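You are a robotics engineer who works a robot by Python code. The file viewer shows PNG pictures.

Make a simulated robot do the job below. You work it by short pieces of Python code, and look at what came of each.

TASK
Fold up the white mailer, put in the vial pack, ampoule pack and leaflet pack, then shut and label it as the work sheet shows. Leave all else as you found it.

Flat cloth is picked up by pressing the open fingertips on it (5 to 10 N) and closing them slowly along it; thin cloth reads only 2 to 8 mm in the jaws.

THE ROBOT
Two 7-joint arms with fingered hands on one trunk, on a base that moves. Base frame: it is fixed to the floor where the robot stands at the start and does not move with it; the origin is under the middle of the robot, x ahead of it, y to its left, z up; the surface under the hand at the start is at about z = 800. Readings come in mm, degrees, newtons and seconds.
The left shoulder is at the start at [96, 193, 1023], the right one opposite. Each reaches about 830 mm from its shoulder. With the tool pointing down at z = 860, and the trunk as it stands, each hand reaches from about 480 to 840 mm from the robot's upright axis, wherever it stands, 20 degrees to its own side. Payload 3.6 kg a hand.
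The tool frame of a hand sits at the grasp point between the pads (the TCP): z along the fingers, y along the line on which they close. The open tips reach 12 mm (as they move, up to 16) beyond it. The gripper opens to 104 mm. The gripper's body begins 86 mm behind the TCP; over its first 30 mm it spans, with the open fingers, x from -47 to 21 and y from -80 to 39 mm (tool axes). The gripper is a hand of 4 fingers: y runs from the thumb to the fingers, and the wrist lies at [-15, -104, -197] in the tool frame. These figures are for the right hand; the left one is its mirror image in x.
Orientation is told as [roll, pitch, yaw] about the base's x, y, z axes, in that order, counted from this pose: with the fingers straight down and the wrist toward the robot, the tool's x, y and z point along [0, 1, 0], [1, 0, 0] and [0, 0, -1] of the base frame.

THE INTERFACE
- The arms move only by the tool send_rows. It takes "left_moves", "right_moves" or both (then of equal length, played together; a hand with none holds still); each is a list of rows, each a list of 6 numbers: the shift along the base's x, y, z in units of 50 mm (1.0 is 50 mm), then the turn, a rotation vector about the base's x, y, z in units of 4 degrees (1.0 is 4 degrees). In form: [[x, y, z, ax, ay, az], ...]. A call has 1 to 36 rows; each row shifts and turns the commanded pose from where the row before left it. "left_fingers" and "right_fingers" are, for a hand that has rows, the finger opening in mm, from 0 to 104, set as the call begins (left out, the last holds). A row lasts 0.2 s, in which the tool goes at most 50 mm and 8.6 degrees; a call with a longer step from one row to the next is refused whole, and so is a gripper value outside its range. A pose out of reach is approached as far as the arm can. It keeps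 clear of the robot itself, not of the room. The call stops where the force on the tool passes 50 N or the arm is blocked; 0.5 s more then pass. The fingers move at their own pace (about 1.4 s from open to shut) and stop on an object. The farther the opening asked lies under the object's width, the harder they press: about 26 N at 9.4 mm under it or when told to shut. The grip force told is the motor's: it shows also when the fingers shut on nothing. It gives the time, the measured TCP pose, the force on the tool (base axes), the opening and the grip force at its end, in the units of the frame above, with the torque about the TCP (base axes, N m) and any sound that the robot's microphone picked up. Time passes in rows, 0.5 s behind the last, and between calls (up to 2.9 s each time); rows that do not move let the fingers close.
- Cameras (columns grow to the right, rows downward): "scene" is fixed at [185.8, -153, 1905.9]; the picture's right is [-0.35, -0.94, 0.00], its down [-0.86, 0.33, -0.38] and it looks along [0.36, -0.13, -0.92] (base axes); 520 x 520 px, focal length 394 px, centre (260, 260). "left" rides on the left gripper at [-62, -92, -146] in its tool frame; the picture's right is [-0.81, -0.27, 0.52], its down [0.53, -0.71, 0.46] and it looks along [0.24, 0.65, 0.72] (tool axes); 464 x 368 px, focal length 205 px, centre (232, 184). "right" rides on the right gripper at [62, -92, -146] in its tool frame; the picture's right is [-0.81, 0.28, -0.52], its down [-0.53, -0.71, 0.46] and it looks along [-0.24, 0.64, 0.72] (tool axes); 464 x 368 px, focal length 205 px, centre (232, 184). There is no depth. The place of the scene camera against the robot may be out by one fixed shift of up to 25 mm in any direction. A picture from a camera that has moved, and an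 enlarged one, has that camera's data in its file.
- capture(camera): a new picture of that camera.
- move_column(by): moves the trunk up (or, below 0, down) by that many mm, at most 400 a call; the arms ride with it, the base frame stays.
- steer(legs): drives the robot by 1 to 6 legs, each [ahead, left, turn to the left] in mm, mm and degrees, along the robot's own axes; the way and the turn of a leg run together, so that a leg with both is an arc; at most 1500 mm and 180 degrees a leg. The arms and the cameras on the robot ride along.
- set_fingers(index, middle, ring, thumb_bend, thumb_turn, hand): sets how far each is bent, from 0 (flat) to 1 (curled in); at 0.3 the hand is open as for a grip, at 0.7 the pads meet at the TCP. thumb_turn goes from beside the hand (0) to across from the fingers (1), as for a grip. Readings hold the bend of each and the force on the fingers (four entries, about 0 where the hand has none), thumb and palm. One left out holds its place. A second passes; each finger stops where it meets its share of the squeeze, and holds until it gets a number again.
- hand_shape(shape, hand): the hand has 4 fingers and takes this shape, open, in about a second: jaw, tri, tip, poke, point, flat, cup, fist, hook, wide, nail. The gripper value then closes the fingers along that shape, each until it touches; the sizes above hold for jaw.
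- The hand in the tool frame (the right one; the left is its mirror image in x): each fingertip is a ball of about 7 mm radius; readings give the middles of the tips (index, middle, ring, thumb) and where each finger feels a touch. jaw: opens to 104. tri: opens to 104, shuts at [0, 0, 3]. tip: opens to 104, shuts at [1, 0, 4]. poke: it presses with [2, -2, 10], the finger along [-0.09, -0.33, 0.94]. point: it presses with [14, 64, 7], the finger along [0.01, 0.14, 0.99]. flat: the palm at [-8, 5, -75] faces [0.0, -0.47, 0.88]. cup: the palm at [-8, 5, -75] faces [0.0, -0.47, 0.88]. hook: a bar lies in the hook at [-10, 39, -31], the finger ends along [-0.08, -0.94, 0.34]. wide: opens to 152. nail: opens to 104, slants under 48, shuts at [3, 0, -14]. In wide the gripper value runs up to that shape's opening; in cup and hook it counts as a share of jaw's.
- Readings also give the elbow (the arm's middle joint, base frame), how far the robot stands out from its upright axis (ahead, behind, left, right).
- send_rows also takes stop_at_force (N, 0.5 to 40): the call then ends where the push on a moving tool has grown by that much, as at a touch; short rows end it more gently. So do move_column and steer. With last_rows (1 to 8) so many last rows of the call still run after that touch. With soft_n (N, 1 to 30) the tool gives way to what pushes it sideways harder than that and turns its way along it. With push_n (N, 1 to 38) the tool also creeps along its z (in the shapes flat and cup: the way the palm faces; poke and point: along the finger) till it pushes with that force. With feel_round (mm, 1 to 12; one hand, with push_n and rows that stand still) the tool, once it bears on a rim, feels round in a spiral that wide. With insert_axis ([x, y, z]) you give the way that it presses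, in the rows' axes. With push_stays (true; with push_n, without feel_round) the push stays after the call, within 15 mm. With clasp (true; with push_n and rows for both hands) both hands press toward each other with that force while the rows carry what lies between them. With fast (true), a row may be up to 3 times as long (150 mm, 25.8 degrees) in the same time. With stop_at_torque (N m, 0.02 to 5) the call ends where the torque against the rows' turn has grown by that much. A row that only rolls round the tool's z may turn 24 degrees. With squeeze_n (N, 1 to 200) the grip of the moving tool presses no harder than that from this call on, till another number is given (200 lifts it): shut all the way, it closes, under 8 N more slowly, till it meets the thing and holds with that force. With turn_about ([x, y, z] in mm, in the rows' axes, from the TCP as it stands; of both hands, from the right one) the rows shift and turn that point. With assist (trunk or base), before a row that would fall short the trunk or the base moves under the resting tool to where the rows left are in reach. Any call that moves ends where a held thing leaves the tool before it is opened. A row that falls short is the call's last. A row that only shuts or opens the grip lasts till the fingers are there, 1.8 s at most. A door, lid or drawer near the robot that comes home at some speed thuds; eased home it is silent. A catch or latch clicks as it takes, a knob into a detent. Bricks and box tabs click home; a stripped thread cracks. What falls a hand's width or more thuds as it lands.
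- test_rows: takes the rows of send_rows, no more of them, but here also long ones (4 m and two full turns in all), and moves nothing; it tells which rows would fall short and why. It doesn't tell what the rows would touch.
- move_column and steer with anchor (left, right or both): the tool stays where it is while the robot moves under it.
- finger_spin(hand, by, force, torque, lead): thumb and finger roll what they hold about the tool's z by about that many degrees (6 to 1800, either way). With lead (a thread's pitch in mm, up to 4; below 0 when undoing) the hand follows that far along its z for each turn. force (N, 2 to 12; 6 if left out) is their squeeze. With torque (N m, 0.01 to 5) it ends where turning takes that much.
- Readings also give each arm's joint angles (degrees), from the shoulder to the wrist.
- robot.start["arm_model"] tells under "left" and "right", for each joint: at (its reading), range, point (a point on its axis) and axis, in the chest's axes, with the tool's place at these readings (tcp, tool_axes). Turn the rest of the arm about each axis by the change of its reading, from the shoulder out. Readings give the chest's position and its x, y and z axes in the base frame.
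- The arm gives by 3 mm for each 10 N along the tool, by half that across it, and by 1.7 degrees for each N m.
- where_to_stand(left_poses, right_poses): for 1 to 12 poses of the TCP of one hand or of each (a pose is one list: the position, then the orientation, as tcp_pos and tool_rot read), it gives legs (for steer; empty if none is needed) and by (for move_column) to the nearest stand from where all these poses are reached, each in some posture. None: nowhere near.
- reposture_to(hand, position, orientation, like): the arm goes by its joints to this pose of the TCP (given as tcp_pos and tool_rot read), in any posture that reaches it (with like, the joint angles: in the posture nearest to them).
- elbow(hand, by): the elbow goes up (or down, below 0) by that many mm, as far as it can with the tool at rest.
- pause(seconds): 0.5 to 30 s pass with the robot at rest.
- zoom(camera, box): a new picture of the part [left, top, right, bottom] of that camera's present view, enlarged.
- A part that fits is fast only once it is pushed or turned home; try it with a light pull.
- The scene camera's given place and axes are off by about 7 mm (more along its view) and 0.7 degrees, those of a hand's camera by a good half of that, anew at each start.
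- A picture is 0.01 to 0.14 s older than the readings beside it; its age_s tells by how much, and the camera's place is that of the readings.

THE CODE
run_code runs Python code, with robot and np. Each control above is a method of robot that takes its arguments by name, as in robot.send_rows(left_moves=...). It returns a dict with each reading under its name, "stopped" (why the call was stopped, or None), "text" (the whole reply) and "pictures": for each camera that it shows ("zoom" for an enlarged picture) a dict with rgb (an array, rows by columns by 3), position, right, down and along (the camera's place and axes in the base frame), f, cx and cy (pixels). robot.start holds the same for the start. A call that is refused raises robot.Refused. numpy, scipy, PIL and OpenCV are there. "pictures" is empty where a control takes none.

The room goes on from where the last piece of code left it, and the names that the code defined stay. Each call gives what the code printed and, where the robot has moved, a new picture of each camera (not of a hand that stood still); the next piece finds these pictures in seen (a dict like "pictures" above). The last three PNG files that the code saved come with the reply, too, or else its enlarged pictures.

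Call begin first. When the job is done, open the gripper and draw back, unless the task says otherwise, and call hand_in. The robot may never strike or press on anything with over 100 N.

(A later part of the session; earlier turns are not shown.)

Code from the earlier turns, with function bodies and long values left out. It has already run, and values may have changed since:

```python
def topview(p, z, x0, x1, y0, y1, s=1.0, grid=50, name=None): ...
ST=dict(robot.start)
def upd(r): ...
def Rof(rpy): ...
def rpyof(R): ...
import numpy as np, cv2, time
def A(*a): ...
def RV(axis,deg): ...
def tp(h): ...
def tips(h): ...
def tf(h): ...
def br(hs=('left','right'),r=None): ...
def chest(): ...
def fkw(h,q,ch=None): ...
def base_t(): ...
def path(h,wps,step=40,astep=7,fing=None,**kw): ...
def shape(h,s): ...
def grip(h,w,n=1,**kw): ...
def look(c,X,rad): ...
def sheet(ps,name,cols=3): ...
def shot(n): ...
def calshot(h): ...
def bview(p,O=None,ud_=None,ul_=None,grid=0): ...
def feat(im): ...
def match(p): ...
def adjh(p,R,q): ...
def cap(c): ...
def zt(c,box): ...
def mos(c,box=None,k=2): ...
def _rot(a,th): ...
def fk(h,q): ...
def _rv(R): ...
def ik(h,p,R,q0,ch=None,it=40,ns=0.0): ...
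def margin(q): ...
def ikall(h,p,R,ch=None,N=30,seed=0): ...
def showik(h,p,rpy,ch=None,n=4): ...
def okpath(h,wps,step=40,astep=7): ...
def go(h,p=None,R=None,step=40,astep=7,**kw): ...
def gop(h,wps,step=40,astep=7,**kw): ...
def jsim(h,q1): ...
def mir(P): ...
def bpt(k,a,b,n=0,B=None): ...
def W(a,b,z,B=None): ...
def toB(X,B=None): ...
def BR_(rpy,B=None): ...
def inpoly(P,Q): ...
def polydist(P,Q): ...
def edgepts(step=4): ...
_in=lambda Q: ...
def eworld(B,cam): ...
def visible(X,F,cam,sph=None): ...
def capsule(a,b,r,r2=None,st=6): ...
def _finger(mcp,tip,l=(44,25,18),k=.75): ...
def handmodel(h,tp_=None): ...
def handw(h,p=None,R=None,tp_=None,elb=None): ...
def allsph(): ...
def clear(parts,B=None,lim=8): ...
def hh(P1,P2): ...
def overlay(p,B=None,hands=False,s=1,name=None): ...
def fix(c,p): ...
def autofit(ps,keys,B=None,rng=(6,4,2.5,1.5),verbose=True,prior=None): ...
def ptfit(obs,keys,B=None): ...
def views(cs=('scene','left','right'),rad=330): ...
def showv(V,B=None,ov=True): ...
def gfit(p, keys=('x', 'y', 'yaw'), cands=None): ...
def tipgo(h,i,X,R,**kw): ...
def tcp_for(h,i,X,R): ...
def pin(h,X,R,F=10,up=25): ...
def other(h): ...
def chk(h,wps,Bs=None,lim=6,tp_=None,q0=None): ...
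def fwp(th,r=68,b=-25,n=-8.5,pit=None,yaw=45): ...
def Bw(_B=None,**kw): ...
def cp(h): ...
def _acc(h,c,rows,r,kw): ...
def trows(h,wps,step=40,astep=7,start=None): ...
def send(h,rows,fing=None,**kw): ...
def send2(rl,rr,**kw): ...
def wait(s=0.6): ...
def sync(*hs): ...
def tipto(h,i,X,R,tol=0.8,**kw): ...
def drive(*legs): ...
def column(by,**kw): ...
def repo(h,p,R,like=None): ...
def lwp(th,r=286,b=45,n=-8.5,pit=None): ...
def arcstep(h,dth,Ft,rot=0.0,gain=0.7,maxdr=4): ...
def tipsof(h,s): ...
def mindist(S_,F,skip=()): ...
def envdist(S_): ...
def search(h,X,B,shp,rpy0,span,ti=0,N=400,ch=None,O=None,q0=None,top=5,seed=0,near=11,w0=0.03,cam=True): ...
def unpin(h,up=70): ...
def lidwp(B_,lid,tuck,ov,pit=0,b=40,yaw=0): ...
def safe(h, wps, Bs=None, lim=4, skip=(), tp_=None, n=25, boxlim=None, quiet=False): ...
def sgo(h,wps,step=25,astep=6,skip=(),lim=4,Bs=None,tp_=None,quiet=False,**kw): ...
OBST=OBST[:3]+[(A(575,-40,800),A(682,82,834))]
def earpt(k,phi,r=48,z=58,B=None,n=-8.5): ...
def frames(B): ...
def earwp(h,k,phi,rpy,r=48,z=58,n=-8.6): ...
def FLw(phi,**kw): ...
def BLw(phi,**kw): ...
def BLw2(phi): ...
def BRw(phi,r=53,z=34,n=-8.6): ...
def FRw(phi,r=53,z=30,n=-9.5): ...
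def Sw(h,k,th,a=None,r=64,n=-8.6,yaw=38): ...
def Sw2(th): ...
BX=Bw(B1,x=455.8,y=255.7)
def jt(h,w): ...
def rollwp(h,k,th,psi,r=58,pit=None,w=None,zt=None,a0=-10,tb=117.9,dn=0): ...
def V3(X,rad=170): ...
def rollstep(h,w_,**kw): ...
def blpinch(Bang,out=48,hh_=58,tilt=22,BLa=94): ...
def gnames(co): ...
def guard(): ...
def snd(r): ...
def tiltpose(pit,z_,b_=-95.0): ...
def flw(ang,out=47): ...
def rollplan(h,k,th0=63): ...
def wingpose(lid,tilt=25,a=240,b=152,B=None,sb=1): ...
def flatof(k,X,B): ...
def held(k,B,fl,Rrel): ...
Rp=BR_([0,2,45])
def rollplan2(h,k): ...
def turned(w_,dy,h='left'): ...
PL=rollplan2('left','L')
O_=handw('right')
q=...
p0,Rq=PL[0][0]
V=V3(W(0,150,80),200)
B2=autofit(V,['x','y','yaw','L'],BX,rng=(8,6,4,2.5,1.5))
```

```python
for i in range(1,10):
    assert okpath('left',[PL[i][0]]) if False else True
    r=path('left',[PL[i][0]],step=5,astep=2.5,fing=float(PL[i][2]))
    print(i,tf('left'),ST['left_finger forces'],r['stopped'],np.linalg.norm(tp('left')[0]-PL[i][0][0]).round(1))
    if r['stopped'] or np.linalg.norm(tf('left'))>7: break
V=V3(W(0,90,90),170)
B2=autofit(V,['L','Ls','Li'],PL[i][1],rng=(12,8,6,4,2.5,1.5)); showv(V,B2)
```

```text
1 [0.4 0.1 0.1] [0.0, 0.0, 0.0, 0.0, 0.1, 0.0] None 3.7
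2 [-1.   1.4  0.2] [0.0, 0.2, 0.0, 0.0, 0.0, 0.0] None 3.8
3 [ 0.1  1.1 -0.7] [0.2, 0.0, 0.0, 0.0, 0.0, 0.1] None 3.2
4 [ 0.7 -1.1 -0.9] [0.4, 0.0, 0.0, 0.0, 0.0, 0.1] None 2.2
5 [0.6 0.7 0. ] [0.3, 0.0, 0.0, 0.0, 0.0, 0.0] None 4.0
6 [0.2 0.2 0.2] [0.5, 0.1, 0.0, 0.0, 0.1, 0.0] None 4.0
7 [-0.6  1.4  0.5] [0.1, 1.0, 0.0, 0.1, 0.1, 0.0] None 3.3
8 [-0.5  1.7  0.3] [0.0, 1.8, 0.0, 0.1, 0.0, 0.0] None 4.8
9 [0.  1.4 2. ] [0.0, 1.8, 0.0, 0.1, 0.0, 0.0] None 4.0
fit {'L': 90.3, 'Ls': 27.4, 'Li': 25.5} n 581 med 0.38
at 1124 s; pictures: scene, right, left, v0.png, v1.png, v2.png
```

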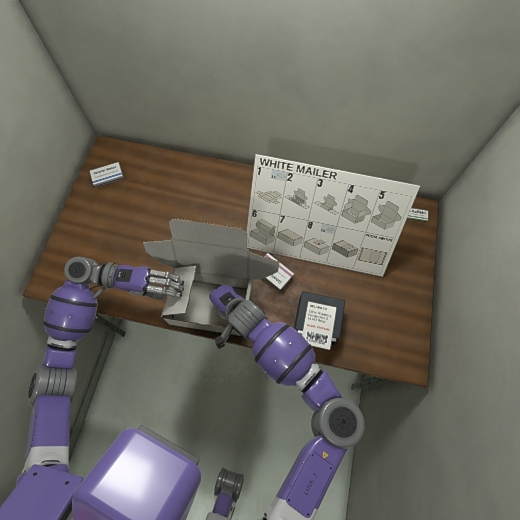

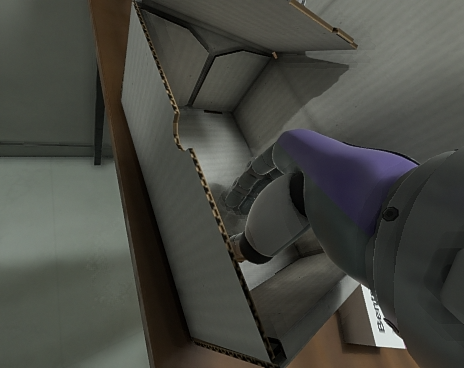

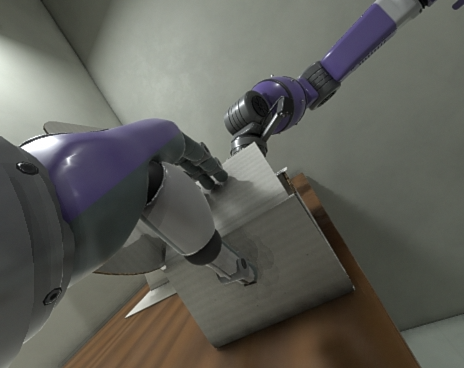

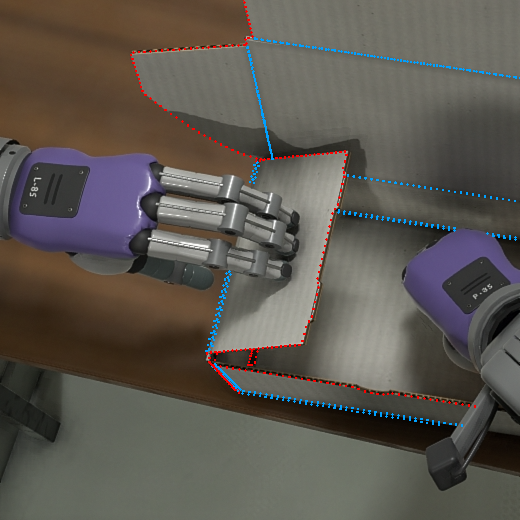

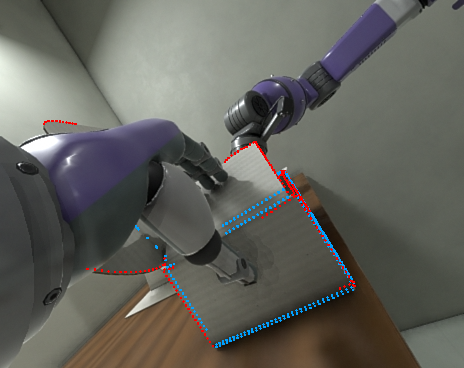

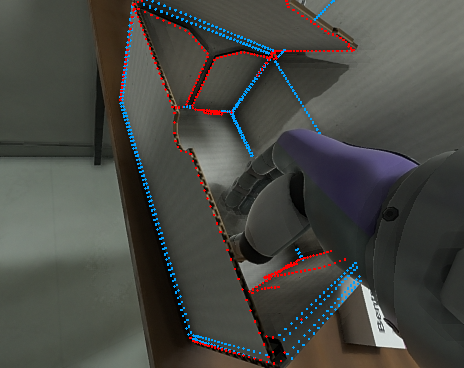

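```python
print(tp('left')[0]-PL[9][0][0])
for i in range(10,18):
    r=rollstep('left',PL[i]); 
    if r['stopped'] or np.linalg.norm(tf('left'))>7 or ST['left_grip_force']>10: break
print(i,tp('left')[0]-PL[i][0][0])
V=V3(W(0,80,60),130)
B2=autofit(V,['L','Ls','Li'],Bw(L=90,Ls=73,Li=73),rng=(12,8,6,4,2.5,1.5)); showv(V,B2)
```

```text
[-1.4  3.7  0.1]
w 85/86 F [0.7 0.4 2.4] ff [0.2, 1.3, 0.1, 0.0, 0.1, 0.0] mid [ 57.2 127.9] thumb [125.4  52.7] None []
w 78/79 F [-0.3  1.4  0.5] ff [0.0, 1.3, 0.0, 0.1, 0.0, 0.0] mid [ 51.9 117. ] thumb [124.2  52.8] None []
w 74/73 F [-0.1  0.4  1.3] ff [0.1, 1.7, 0.0, 0.0, 0.0, 0.0] mid [ 49.1 103.5] thumb [122.2  52.9] None []
w 69/64 F [1.5 0.1 1.7] ff [1.2, 0.3, 0.3, 0.0, 0.4, 0.1] mid [49.4 90.1] thumb [117.8  55. ] None []
w 62/56 F [0.7 0.1 1.4] ff [1.0, 0.2, 0.2, 0.0, 0.0, 0.1] mid [50.7 76.7] thumb [117.8  55.2] None []
w 55/55 F [ 0.3 -0.8  1.3] ff [0.2, 1.3, 0.0, 0.0, 0.0, 0.0] mid [52.4 66.7] thumb [120.2  54.9] None []
w 47/47 F [ 0.3 -0.8  2.5] ff [1.2, 0.9, 0.0, 0.0, 0.0, 0.0] mid [57.9 56.1] thumb [121.6  52.4] None []
w 39/36 F [ 0.1 -1.1  0.9] ff [1.6, 0.7, 0.1, 0.0, 1.8, 0.1] mid [67.7 46.6] thumb [117.   48.4] None []
17 [-2.4  3.9  2.5]
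fit {'L': 89.8, 'Ls': 100.3, 'Li': 48.8} n 481 med 0.52
at 1134 s; pictures: scene, left, v0.png, v1.png, v2.png
```

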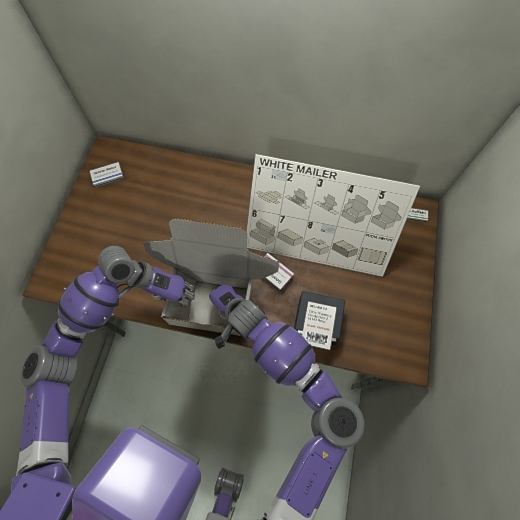

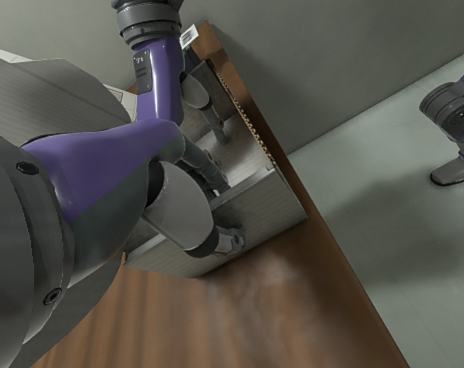

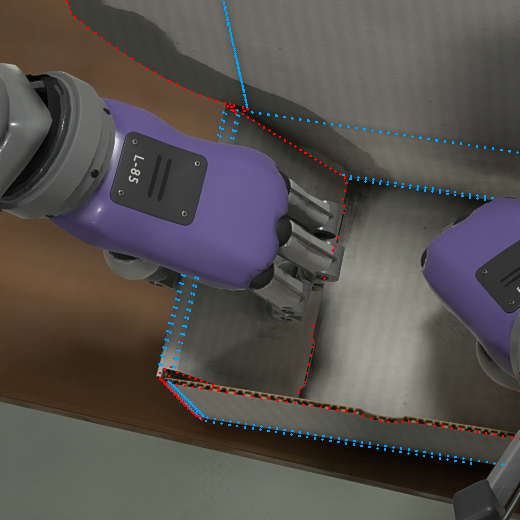

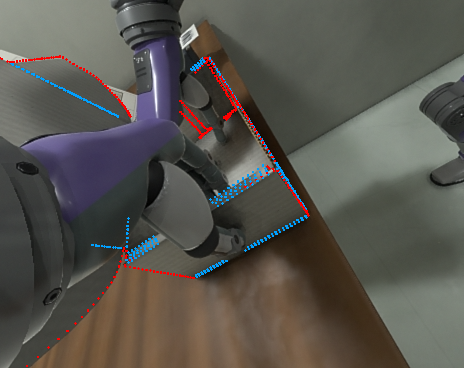

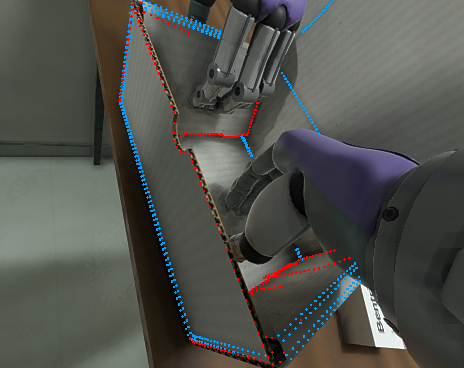

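```python
sync('left')
ims=[]
for i in range(18,23):
    r=rollstep('left',PL[i]); print(snd(r),ST['left_grip_force'])
    ims.append(look('right',W(25,98,10),45))
    if r['stopped'] or np.linalg.norm(tf('left'))>9 or ST['left_grip_force']>16 or snd(r): break
ims.append(look('left',W(-60,105,85),35))
sheet(ims,'s.png',3)
```

```text
w 30/29 F [-2.7  1.8  2.6] ff [1.4, 0.4, 0.0, 0.0, 2.8, 0.0] mid [75.4 42.6] thumb [113.9  44.6] None []
[] 3.0
w 24/26 F [-1.2  0.2  4.7] ff [7.4, 3.4, 0.0, 0.0, 9.9, 0.0] mid [78.5 40.4] thumb [115.  42.] None []
[] 11.3
w 18/23 F [ 1.4 -0.3  7.7] ff [11.6, 6.4, 1.1, 0.0, 18.0, 0.0] mid [83.1 39.5] thumb [114.7  43.5] None []
[] 20.7
at 1138 s; pictures: scene, left, s.png
```

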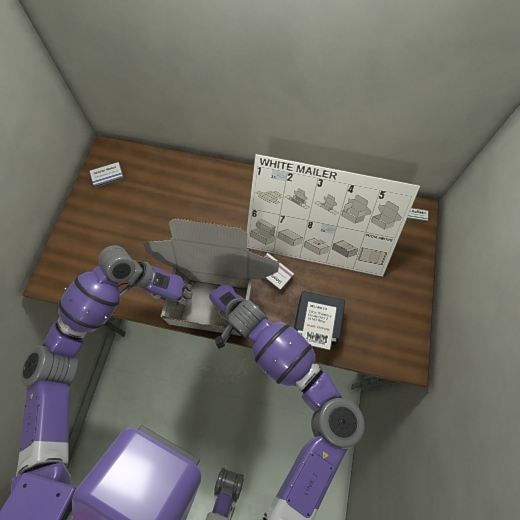

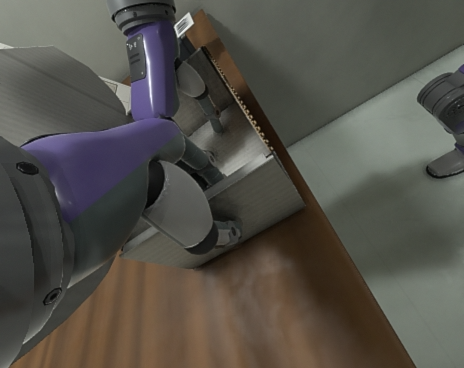

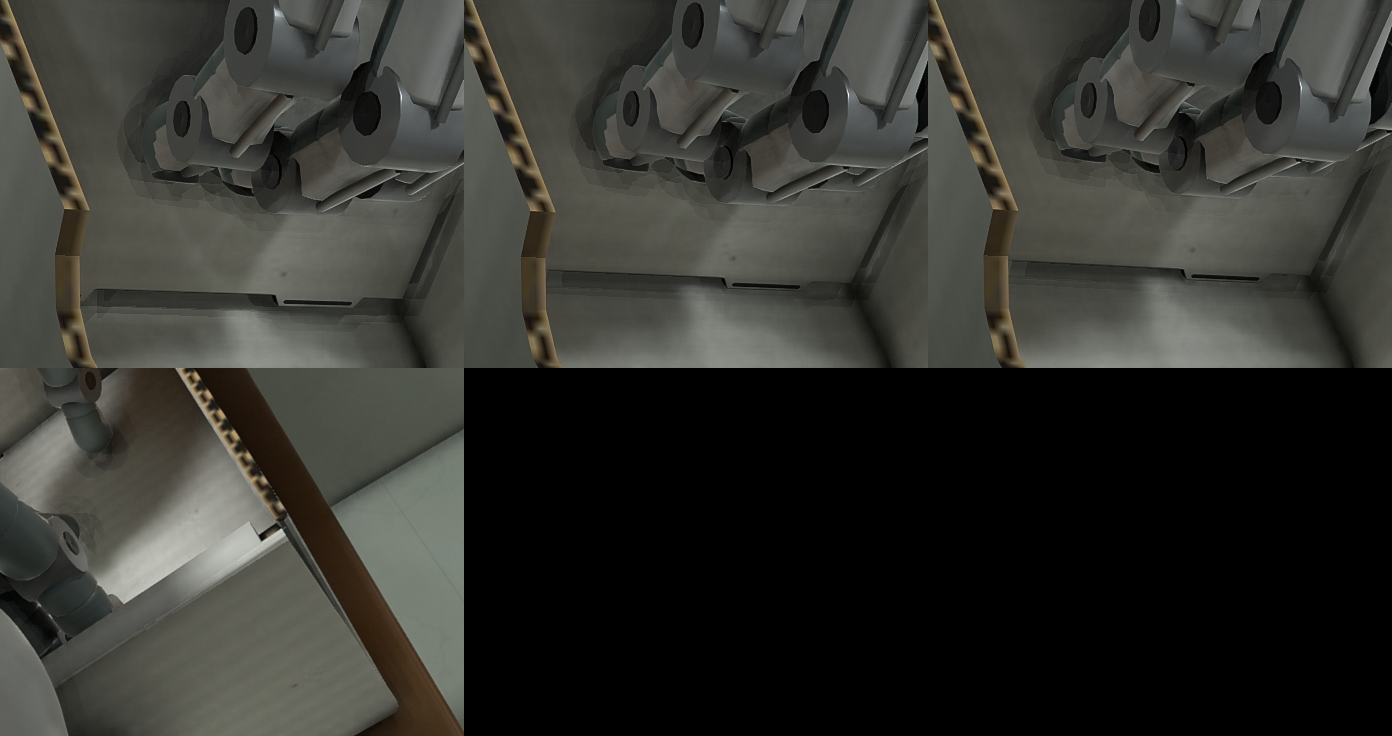

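```python
V=[look('right',W(20,95,30),70),look('left',W(-40,105,70),60),look('scene',W(0,80,50),110),look('right',W(-50,100,80),50)]
for s_ in (70,90):
    B2=autofit(V,['L','Ls','Li','x','y'],Bw(L=90,Ls=s_,Li=166-s_),rng=(10,8,6,4,2.5,1.5))
print(toB(bpt('Li',37,293,0,B2)))
ims=[look('right',W(37,85,3),22),look('right',W(-62,103,85),25),look('left',W(-62,103,85),20)]
sheet(ims,'s.png',3); overlay(V[0],B2,s=2,name='o.png')
```

```text
fit {'L': 90.2, 'Ls': 109.1, 'Li': 53.5, 'x': 490.6, 'y': 173.7} n 272 med 0.36
fit {'L': 90.3, 'Ls': 109.1, 'Li': 53.6, 'x': 490.7, 'y': 173.7} n 266 med 0.43
[38.1 78.   1.6]
at 1138 s; pictures: s.png, o.png
```

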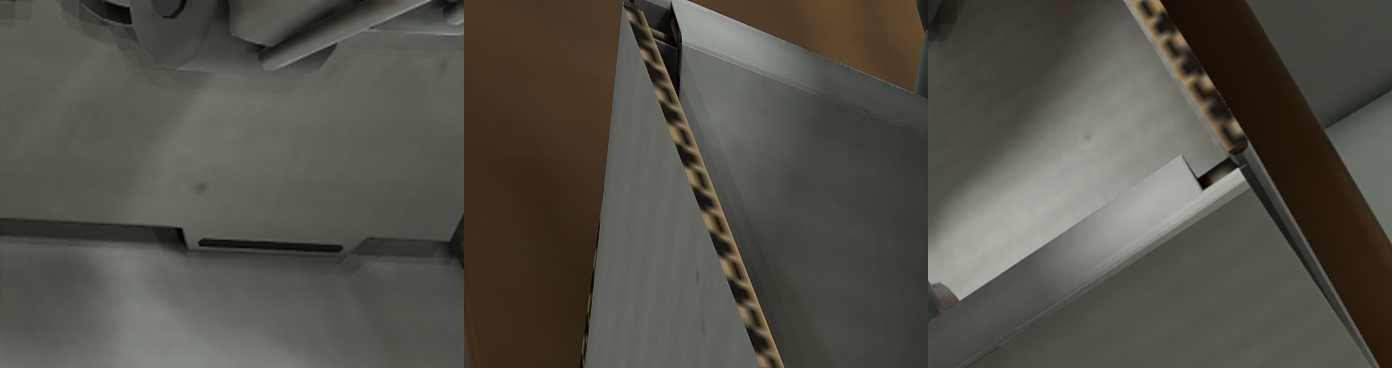

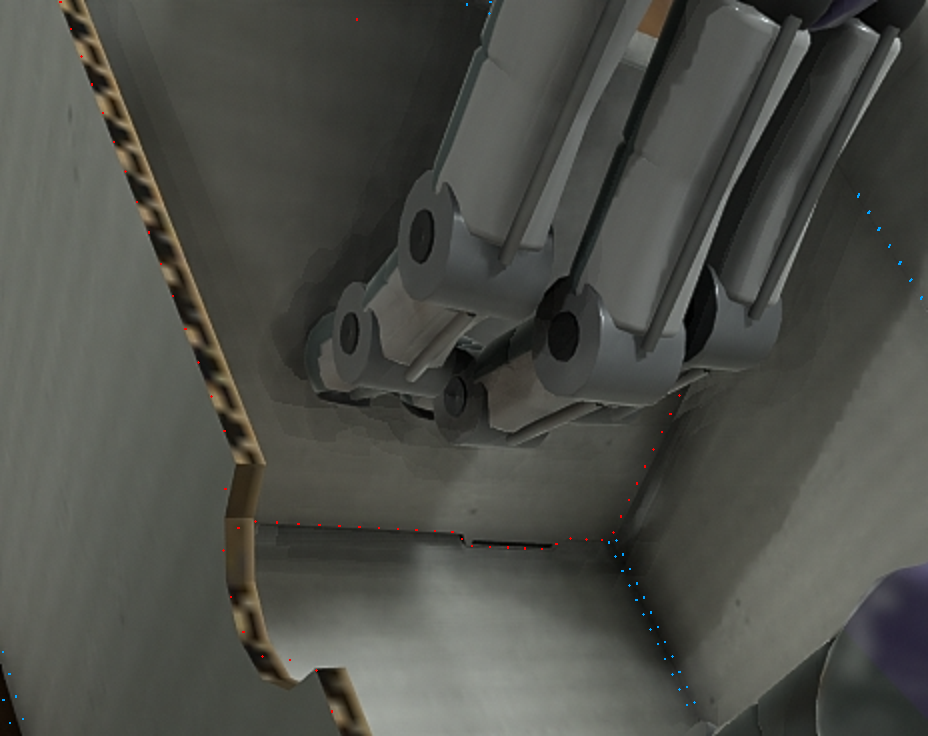

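```python
BX.update({k:B2[k] for k in ['x','y']})
Rl=BR_([0,0,-90])
def strad(w,z_,R=None,tb=116.5,h='left',a=-10):
    R=Rl if R is None else R; t=jt(h,w); return W(a,tb,z_)-R@t[3],R
r=path('left',[strad(36,43)],step=3,fing=36.); print(toB(tips('left'))[[1,3]].ravel())
r=path('left',[strad(38,22)],step=5,fing=38.,stop_at_force=5); print(r['stopped'],toB(tips('left'))[[1,3]].ravel(),ST['left_finger forces'])
ims=[]
for w_,z_ in ((28,22),(21,23),(14,24),(6,24)):
    r=path('left',[strad(w_+4,z_)],step=2,fing=float(w_)); 
    print(w_,ST['left_gripper_width'],ST['left_grip_force'],tf('left'),toB(tips('left'))[[1,3]].ravel(),snd(r))
    ims.append(look('right',W(37,95,5),30))
    if r['stopped'] or snd(r) or np.linalg.norm(tf('left'))>14: break
sheet(ims,'s.png',2)
```

```text
[  1.4  62.9  39.4 -10.6 114.2  41.9]
None [  1.7  65.3  20.2  -9.9 114.4  21.6] [0.3, 0.3, 0.5, 0.0, 1.0, 0.0]
28 29.9 11.2 [-0.6  2.2  1.2] [  2.7  73.5  18.6  -8.9 112.2  19.8] []
21 24.3 12.4 [-1.5  0.9 -1.2] [  3.3  77.8  19.3  -8.3 112.6  20.7] []
14 12.4 8.2 [-0.9  1.9 -3.5] [  3.2  91.8  19.3  -9.1 111.4  21.3] ['heard: click, click']
at 1144 s; pictures: scene, left, s.png
```

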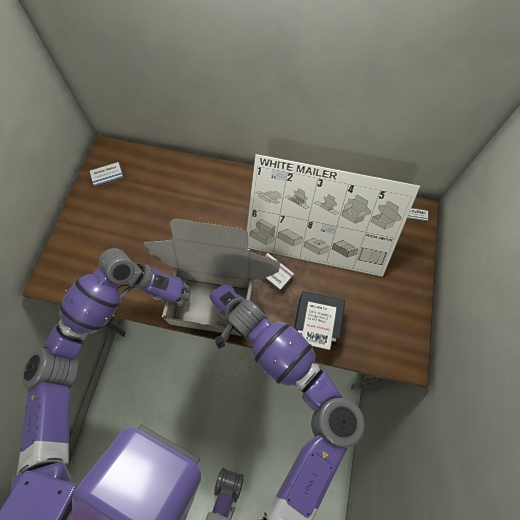

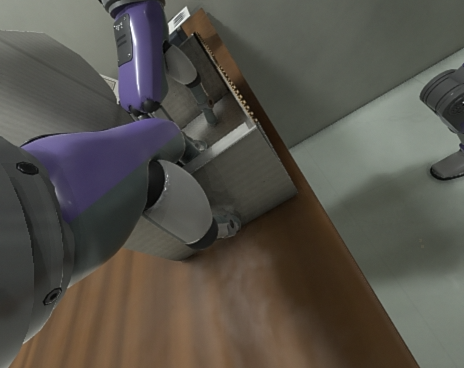

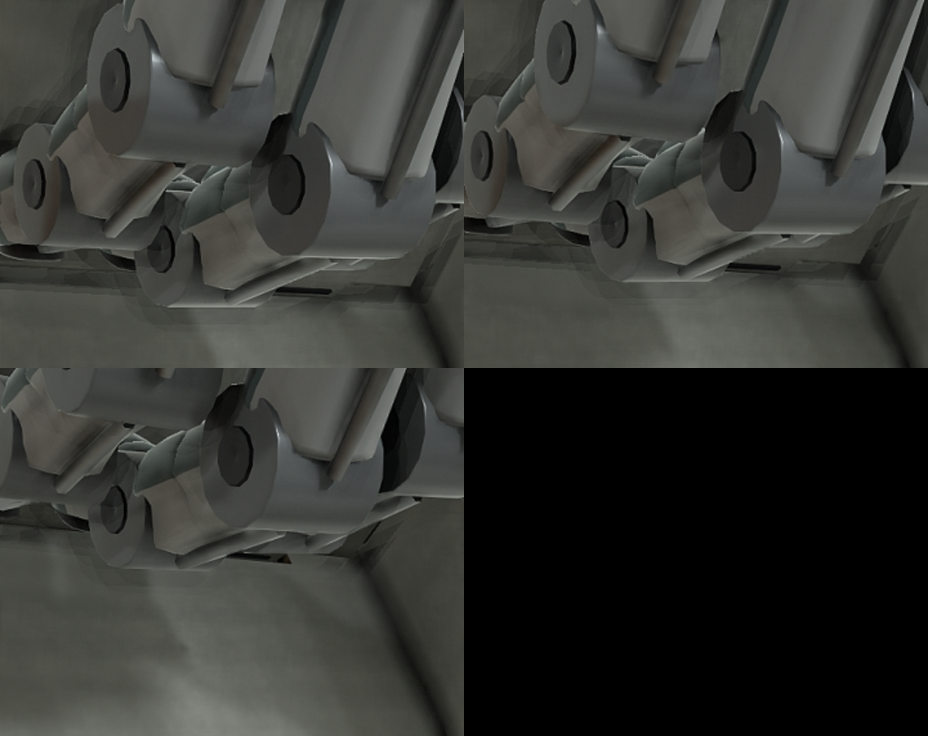

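```python
HEARD=[]
_upd0=upd
def upd(r,*a,**k):
    try:
        for l in r['text'].split('\n'):
            if l.startswith('heard'): HEARD.append((r.get('clock'),l)); print('  >>',l)
    except Exception: pass
    return _upd0(r,*a,**k)
r=grip('left',5,2); print(ST['left_gripper_width'],ST['left_grip_force'],toB(tips('left'))[[1,3]].ravel())
r=grip('left',32,2); sync('left')
r=go('left',W(-10,105.5,115),Rl,step=15); br('left')
ims=[look('right',W(37,100,3),25),look('right',W(0,100,40),70),look('right',W(-62,103,85),25),look('left',W(37,-100,3),25),look('left',W(0,-100,40),70),look('left',W(-62,103,85),25)]
sheet(ims,'s.png',3)
```

```text
8.9 18.7 [  4.7  90.6  19.7  -7.2 110.   21.5]
t=1149.0 stopped=None
  !left joints allow a turn about the tool's z of: [50.0, -230.0]
  !stops so far: 1, the hardest at 51 N
 l p=[473.1 277.7 915.9] rpy=[ -0.2  -0.2 -85.8] F=[-1.2 -0.3  0.2] w=29.8 g=0.1 elb=[238. 469. 986.] ff=[0.0, 0.0, 0.0, 0.0, 0.1, 0.0] q=[106  33 -42  73  93 -97 -51]
at 1149 s; pictures: scene, left, s.png
```

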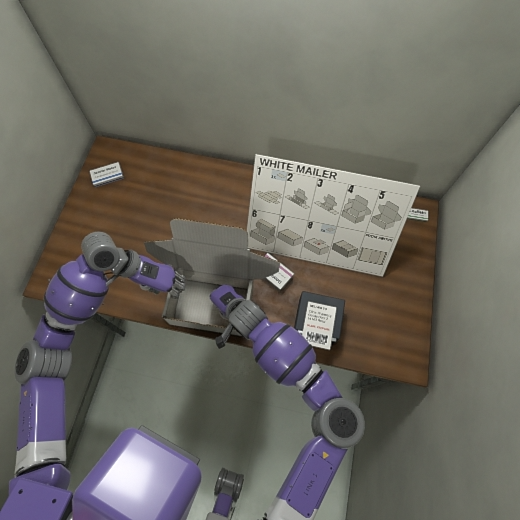

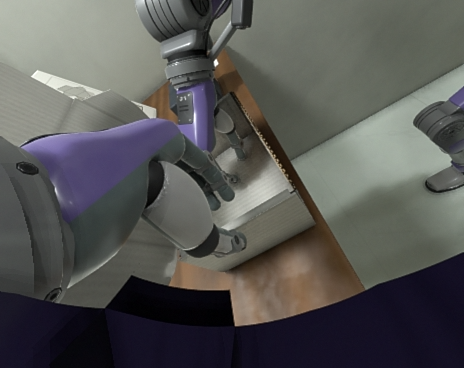

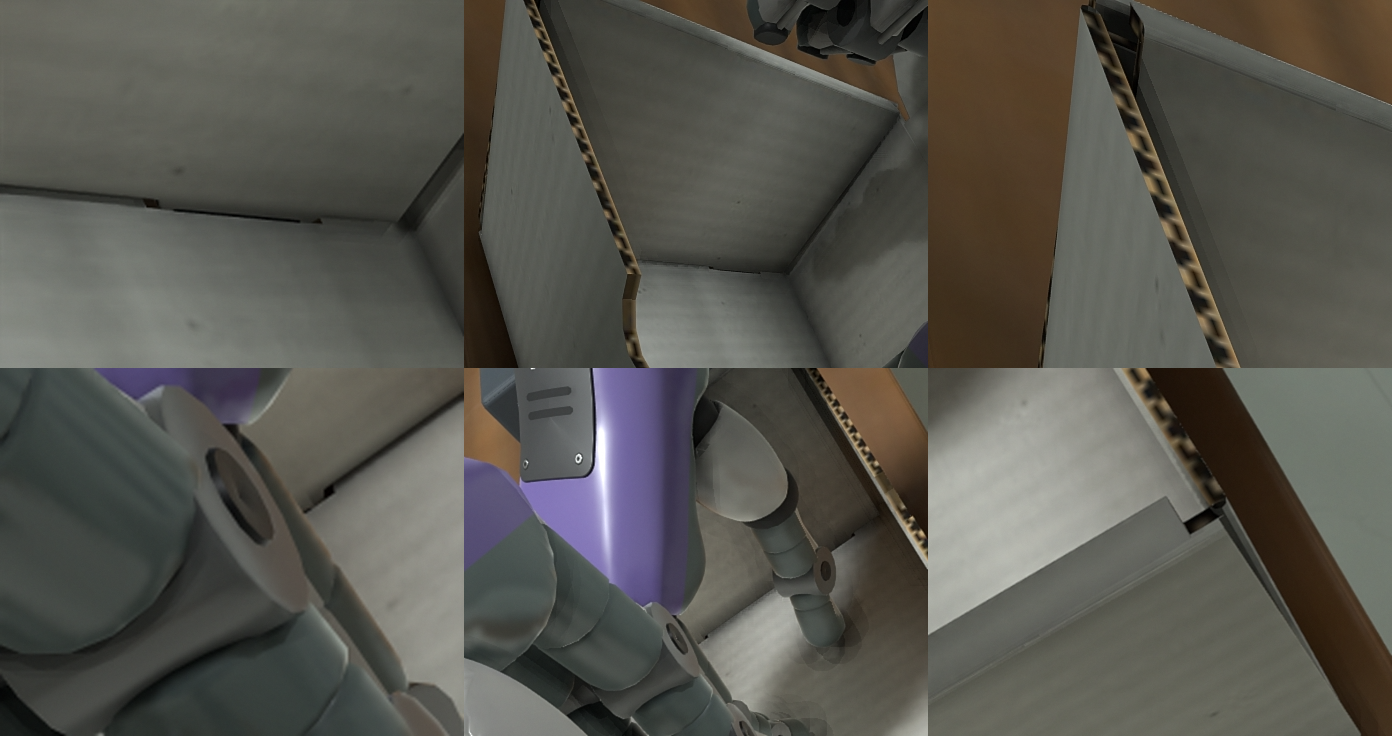

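```python
unpin('right',110); sync('left')
r=sgo('right',[(W(-40,-150,170),BR_([0,0,50]))],lim=3)
r=sgo('left',[(W(-25,110,135),BR_([0,-12,-80]))],lim=3)
V=V3(W(0,0,60),220)
B2=autofit(V,['x','y','yaw','B','F','L','R','lid','WL','WR','tuck'],Bw(L=90,Ls=88,Li=92,FL=90,BL=90,FR=90,BR=90),rng=(6,4,2.5,1.5))
BX.update(B2)
ims=[look('left',W(37,-100,3),28),look('left',W(-37,-100,3),28),look('left',W(0,-100,40),80),look('right',W(37,100,3),28),look('right',W(-37,100,3),28),look('scene',W(0,0,40),150)]
sheet(ims,'s.png',3)
```

```text
right near: {} q_end [127  43 -73  93  95 -72  -3]
left near: {} q_end [ 98  42 -35  85  99 -86 -41]
fit {'x': 490.6, 'y': 170.1, 'yaw': 4.3, 'B': 91.9, 'F': 90.6, 'L': 90.7, 'R': 91.1, 'lid': -16.7, 'WL': -2.6, 'WR': -1.5, 'tuck': 2.8} n 763 med 0.35
at 1155 s; pictures: scene, right, left, s.png
```

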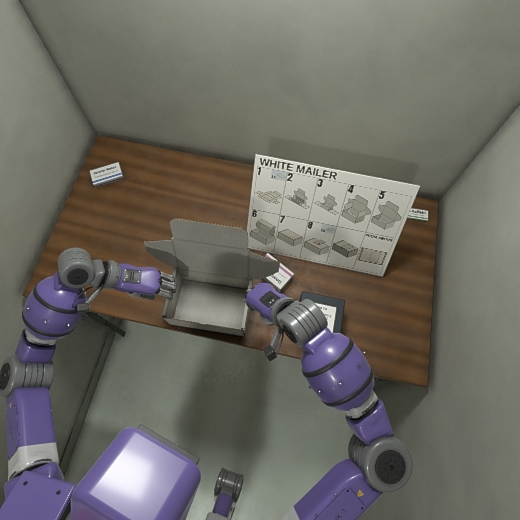

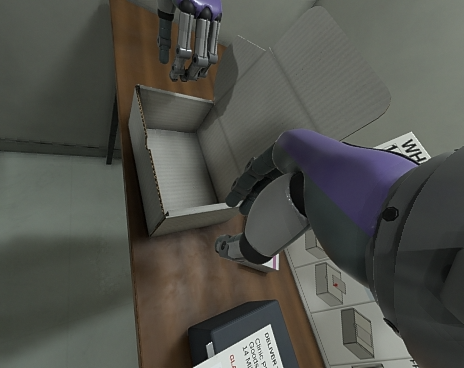

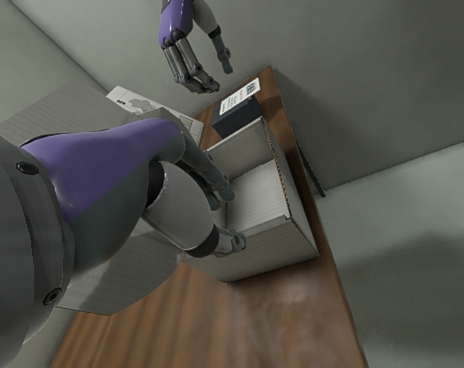

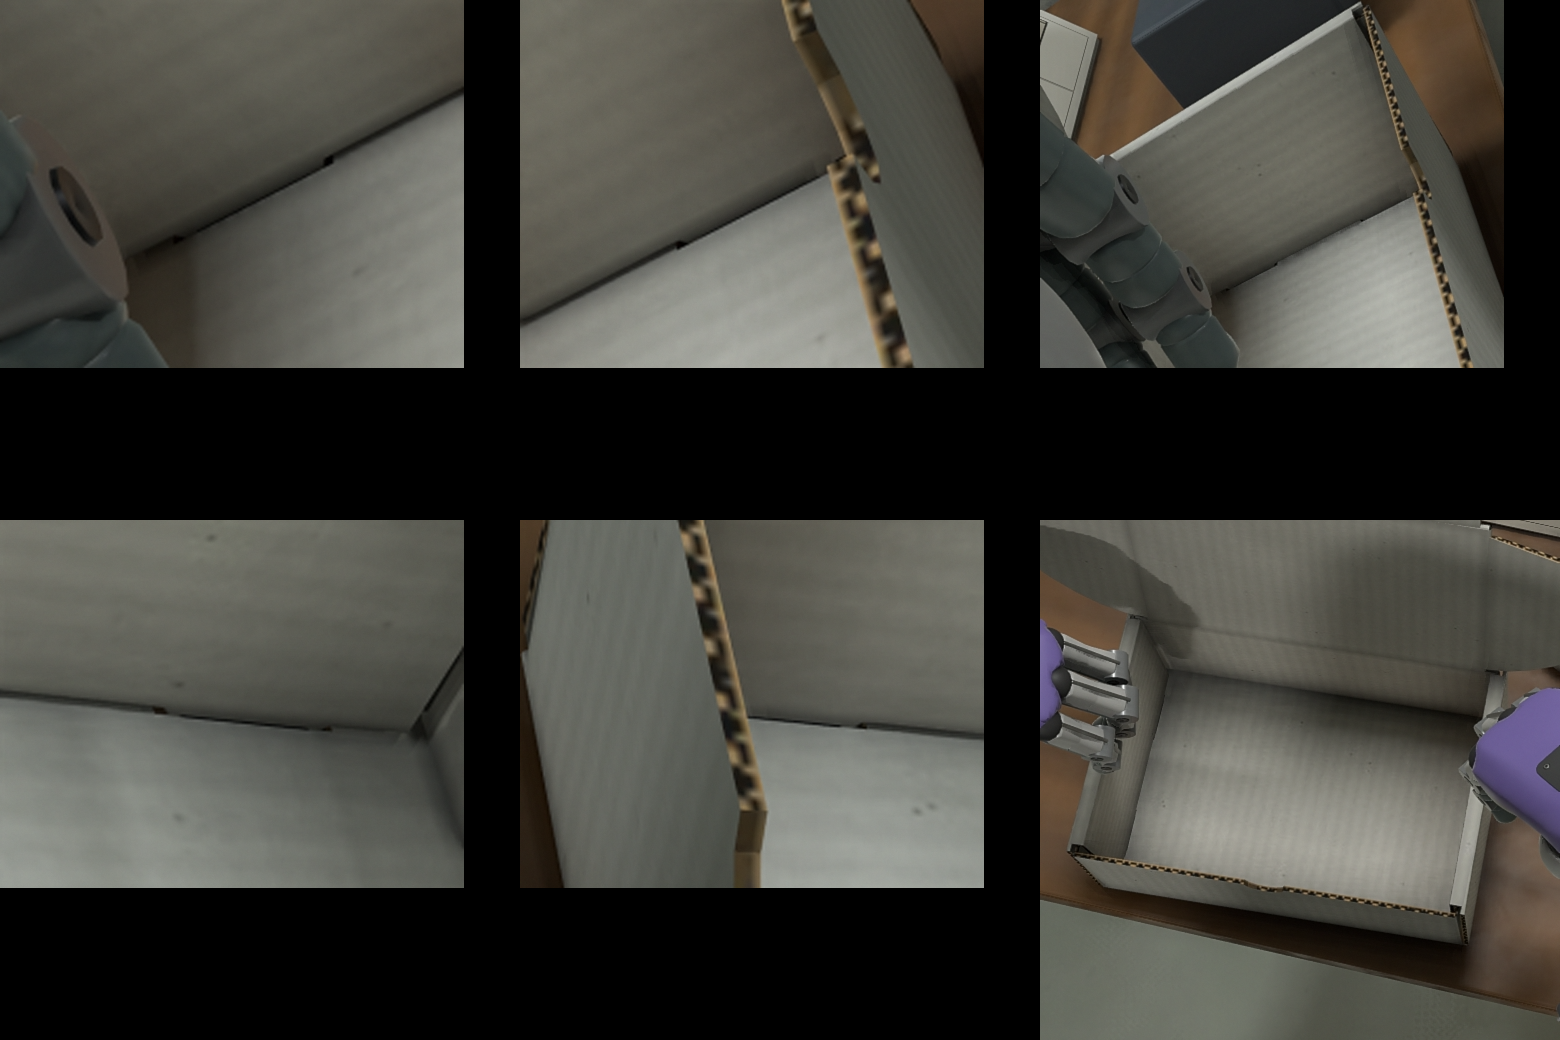

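```python
print(OBST)
guard()
r=sgo('left',[(W(-60,200,170),BR_([0,-20,-60]))],lim=5)
r=sgo('right',[(A(500,-40,985),Rof([0,-5,61]))],lim=5)
shape('right','wide'); grip('right',128,1); print(ST['right_fingertips'])
X_=A(631,18,832)
pS=look('scene',X_,90); pR=look('right',X_,90)
sheet([pS,pR],'s.png',2)
topview(pR,832,540,720,-70,110,s=3,grid=20,name='t.png')
```

```text
[(array([ 462., -194.,  800.]), array([579., -71., 867.])), (array([ 432., -175.,  862.]), array([470., -93., 867.])), (array([785., 565., 800.]), array([893., 685., 818.])), (array([575., -40., 800.]), array([682.,  82., 834.]))]
left near: {} q_end [ 80  63 -19 103 103 -72 -27]
right near: {} q_end [124  45 -67  78 104 -74 -28]
[[6.2, 68.1, -4.0], [-11.1, 69.9, -3.1], [-28.3, 72.2, -7.9], [-0.1, -68.5, -4.3]]
at 1160 s; pictures: scene, right, left, s.png, t.png
```

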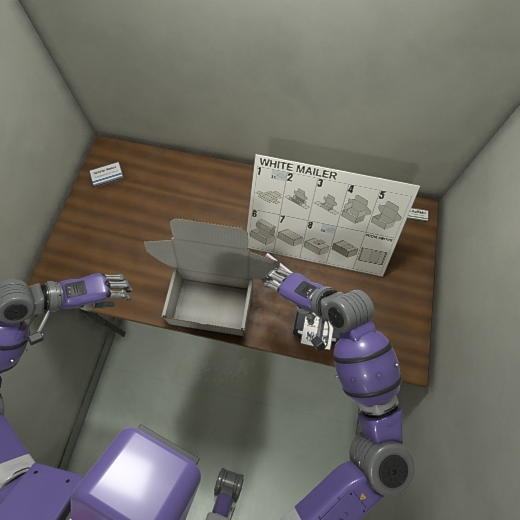

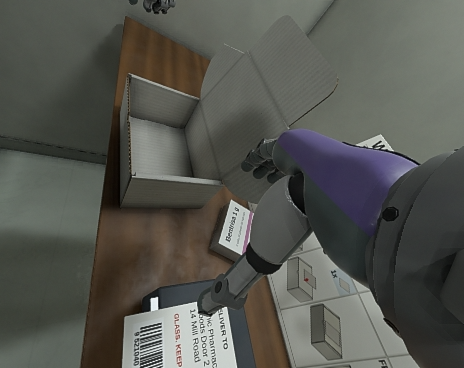

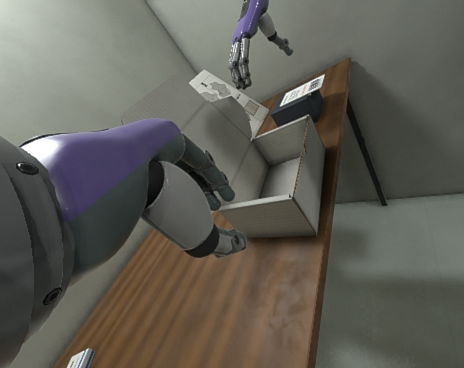

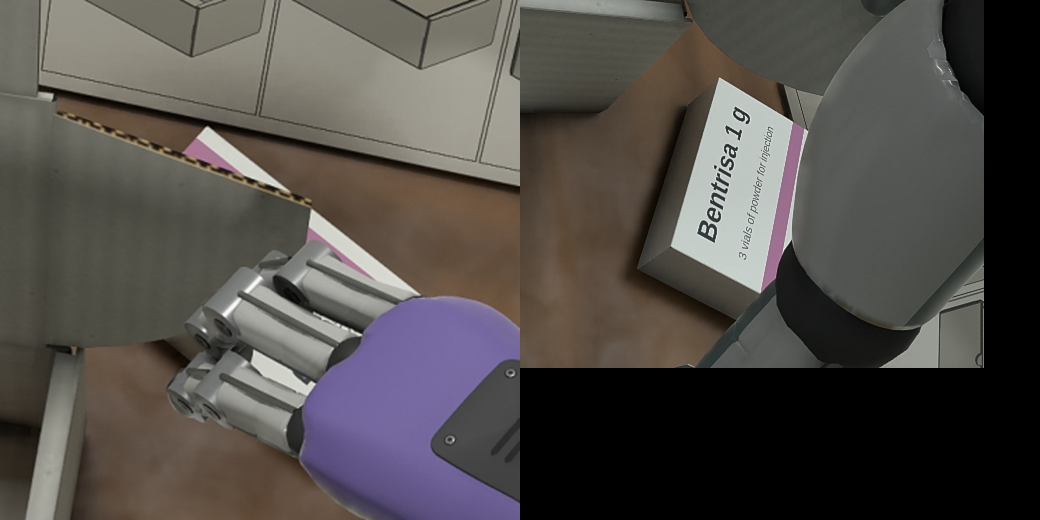

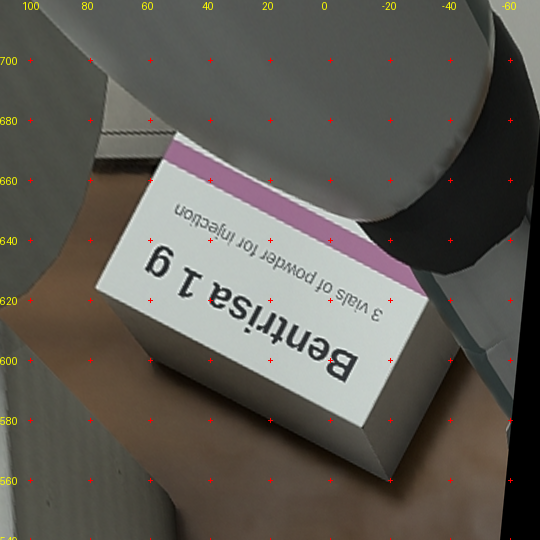

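```python
Rv=Rof([0,0,62.3]); cv=A(628,19.7,0)+Rv[:,0]*3
def at(c,z): return A(c[0],c[1],z)
_ob=list(OBST); OBST.pop(3)
wps=[(A(520,-110,960),Rv),(A(625,-100,915),Rv),(A(636,-30,868),Rv),(at(cv,862),Rv),(at(cv,818),Rv)]
print(safe('right',wps,lim=5))
chk('right',wps,lim=14)
```

```text
right near: {'ring-env': (7, 4), 'thumb-box': (-2, 3), 'palm-box': (-7, 3), 'wrist-box': (9, 4)} q_end [118  16 -83  33 112 -63 -54]
False
0 err0 [124  44 -68  63 105 -82 -42] elb [ 215. -266. 1068.] {} (381, 'index', 'index')
1 err263 [134   0 -68   2 103 -87 -89] elb [ 276.  -42. 1122.] {} (352, 'fore', 'index')
2 err97 [120  19 -73  29 106 -73 -57] elb [ 275. -144. 1045.] {} (375, 'index', 'index')
3 err163 [125  -3 -74   4 109 -75 -72] elb [ 281.  -28. 1071.] {'thumb-WR': -2.0, 'palm-WR': -6.5, 'wrist-WR': 13.7} (310, 'fore', 'index')
4 err175 [121  -4 -75   3 112 -72 -76] elb [ 280.  -22. 1048.] {'palm-WR': 2.3, 'wrist-WR': 10.3} (304, 'fore', 'index')
at 1160 s; pictures: none, as the robot has not moved
```

```python
OBST[:]=_ob
grip('left',40,1); Rl=BR_([0,0,-90])
r=sgo('left',[(W(-25,125,130),BR_([0,-8,-80])),(W(-8,105.8,112),Rl)],lim=3)
r=go('left',W(-8,105.8,50),Rl,step=12,stop_at_force=5); print(r['stopped'])
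r=grip('left',0,2,squeeze_n=12); br('left'); sync('left')
V=V3(W(0,0,60),240)
B2=autofit(V,['x','y','yaw'],Bw(yaw=7),rng=(14,10,8,6,4,2.5,1.5)); BX.update({k:B2[k] for k in ['x','y','yaw']})
p_,R_=tp('left'); flb=flatof('base',p_,BX); Rb=frames(BX)['base'][0].T@R_
Bt=Bw(x=492,y=258,yaw=1); tgt=held('base',Bt,flb,Rb); print(tgt[0],rpyof(tgt[1])); chk('left',[tgt],[Bt],lim=-10)
```

```text
left near: {} q_end [107  34 -45  73  94 -95 -51]
None
t=1167.6 stopped=None
  !left joints allow a turn about the tool's z of: [60.0, -240.0]
  !stops so far: 1, the hardest at 51 N
 l p=[472.2 273.3 852.6] rpy=[  0.3   0.3 -85.7] F=[-0.2  1.3  1.9] w=1.4 g=12.8 elb=[221. 474. 957.] ff=[8.3, 1.7, 2.2, 0.1, 13.1, 0.0] q=[ 98  34 -43  75  90 -91 -54]
fit {'x': 491.2, 'y': 173.0, 'yaw': 4.6} n 821 med 0.47
[479.  359.  852.6] [  0.1   0.4 -89.2]
0 err0 [102  39 -44  63  94 -97 -70] elb [214. 495. 979.] {} (295, 'middle', 'index')
at 1168 s; pictures: scene, left, 1959_zoom.png
```

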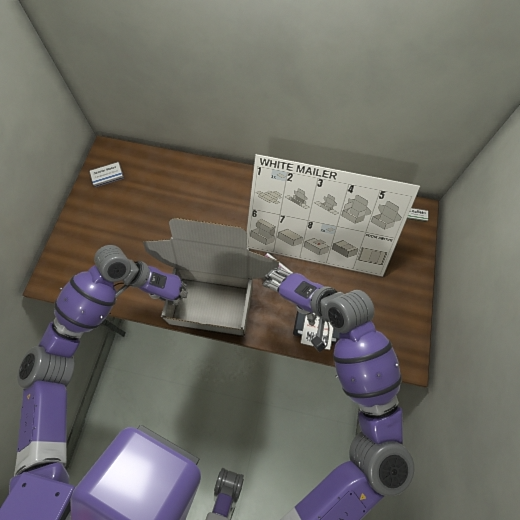

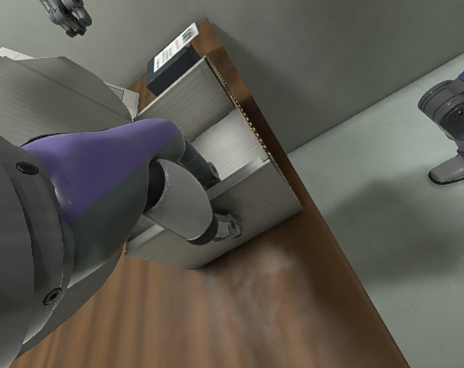

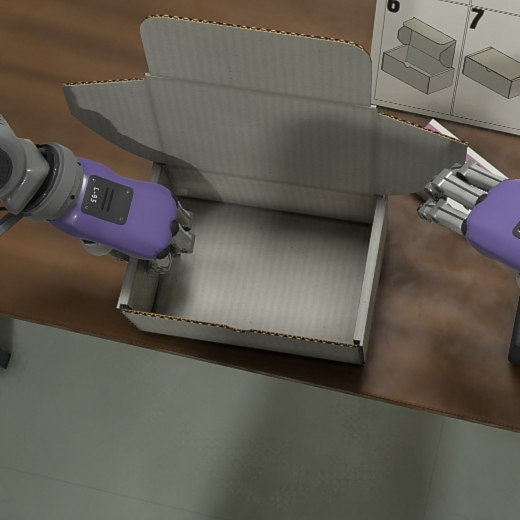

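```python
r=go('left',*tgt,step=8,astep=1.5,stop_at_force=8); print(r['stopped'],tf('left'))
grip('left',36,2,squeeze_n=200); sync('left'); p_,R_=tp('left'); go('left',p_+A(0,0,70),R_,step=15)
V=V3(W(20,90,60),260)
B2=autofit(V,['x','y','yaw'],Bt,rng=(14,10,8,6,4,2.5,1.5))
B2=autofit(V,['x','y','yaw','B','F','lid','WL','WR','tuck'],B2,rng=(6,4,2.5,1.5)); BX.update(B2)
r=sgo('left',[(A(420,440,960),Rof([0,-10,-50])),(A(400,500,960),Rof([0,-10,0]))],lim=5)
r=sgo('right',[(A(470,-60,985),Rof([0,0,62]))],lim=5)
br('left'); br('right'); print(base_t())
```

```text
None [ 0.7 -0.5 -1.1]
fit {'x': 490.4, 'y': 256.9, 'yaw': 0.3} n 684 med 0.46
fit {'x': 490.7, 'y': 257.0, 'yaw': 0.2, 'B': 90.1, 'F': 90.4, 'lid': -14.0, 'WL': -0.1, 'WR': 0.6, 'tuck': 2.2} n 732 med 0.32
left near: {} q_end [ 80  88 -29 117  72 -64  32]
right near: {} q_end [125  48 -67  83 104 -79 -26]
t=1180.4 stopped=None
  !right joints allow a turn about the tool's z of: [190.0, -60.0]
  !stops so far: 1, the hardest at 51 N
 l p=[400.5 503.9 960.7] rpy=[ 0.  -9.7 -0.1] F=[ 0.3 -0.4  0.2] w=34.9 g=0.0 elb=[   8.  626. 1048.] ff=[0.1, 0.1, 0.1, 0.0, 0.0, 0.1] q=[ 69  86 -16 116  73 -66  30]
t=1180.4 stopped=None
  !right joints allow a turn about the tool's z of: [190.0, -60.0]
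  !stops so far: 1, the hardest at 51 N
 r p=[470.2 -62.5 983.7] rpy=[ 0.  -0.3 61.9] F=[-0.  -0.1 -0.6] w=128.1 g=0.2 elb=[ 196. -287. 1070.] ff=[0.0, 0.0, 0.0, 0.0, 0.0, 0.0] q=[125  49 -67  83 104 -80 -26]
(array([-118.3,  123.6]), 0.10000000000000142)
at 1180 s; pictures: scene, right, left, 1970_zoom.png
```

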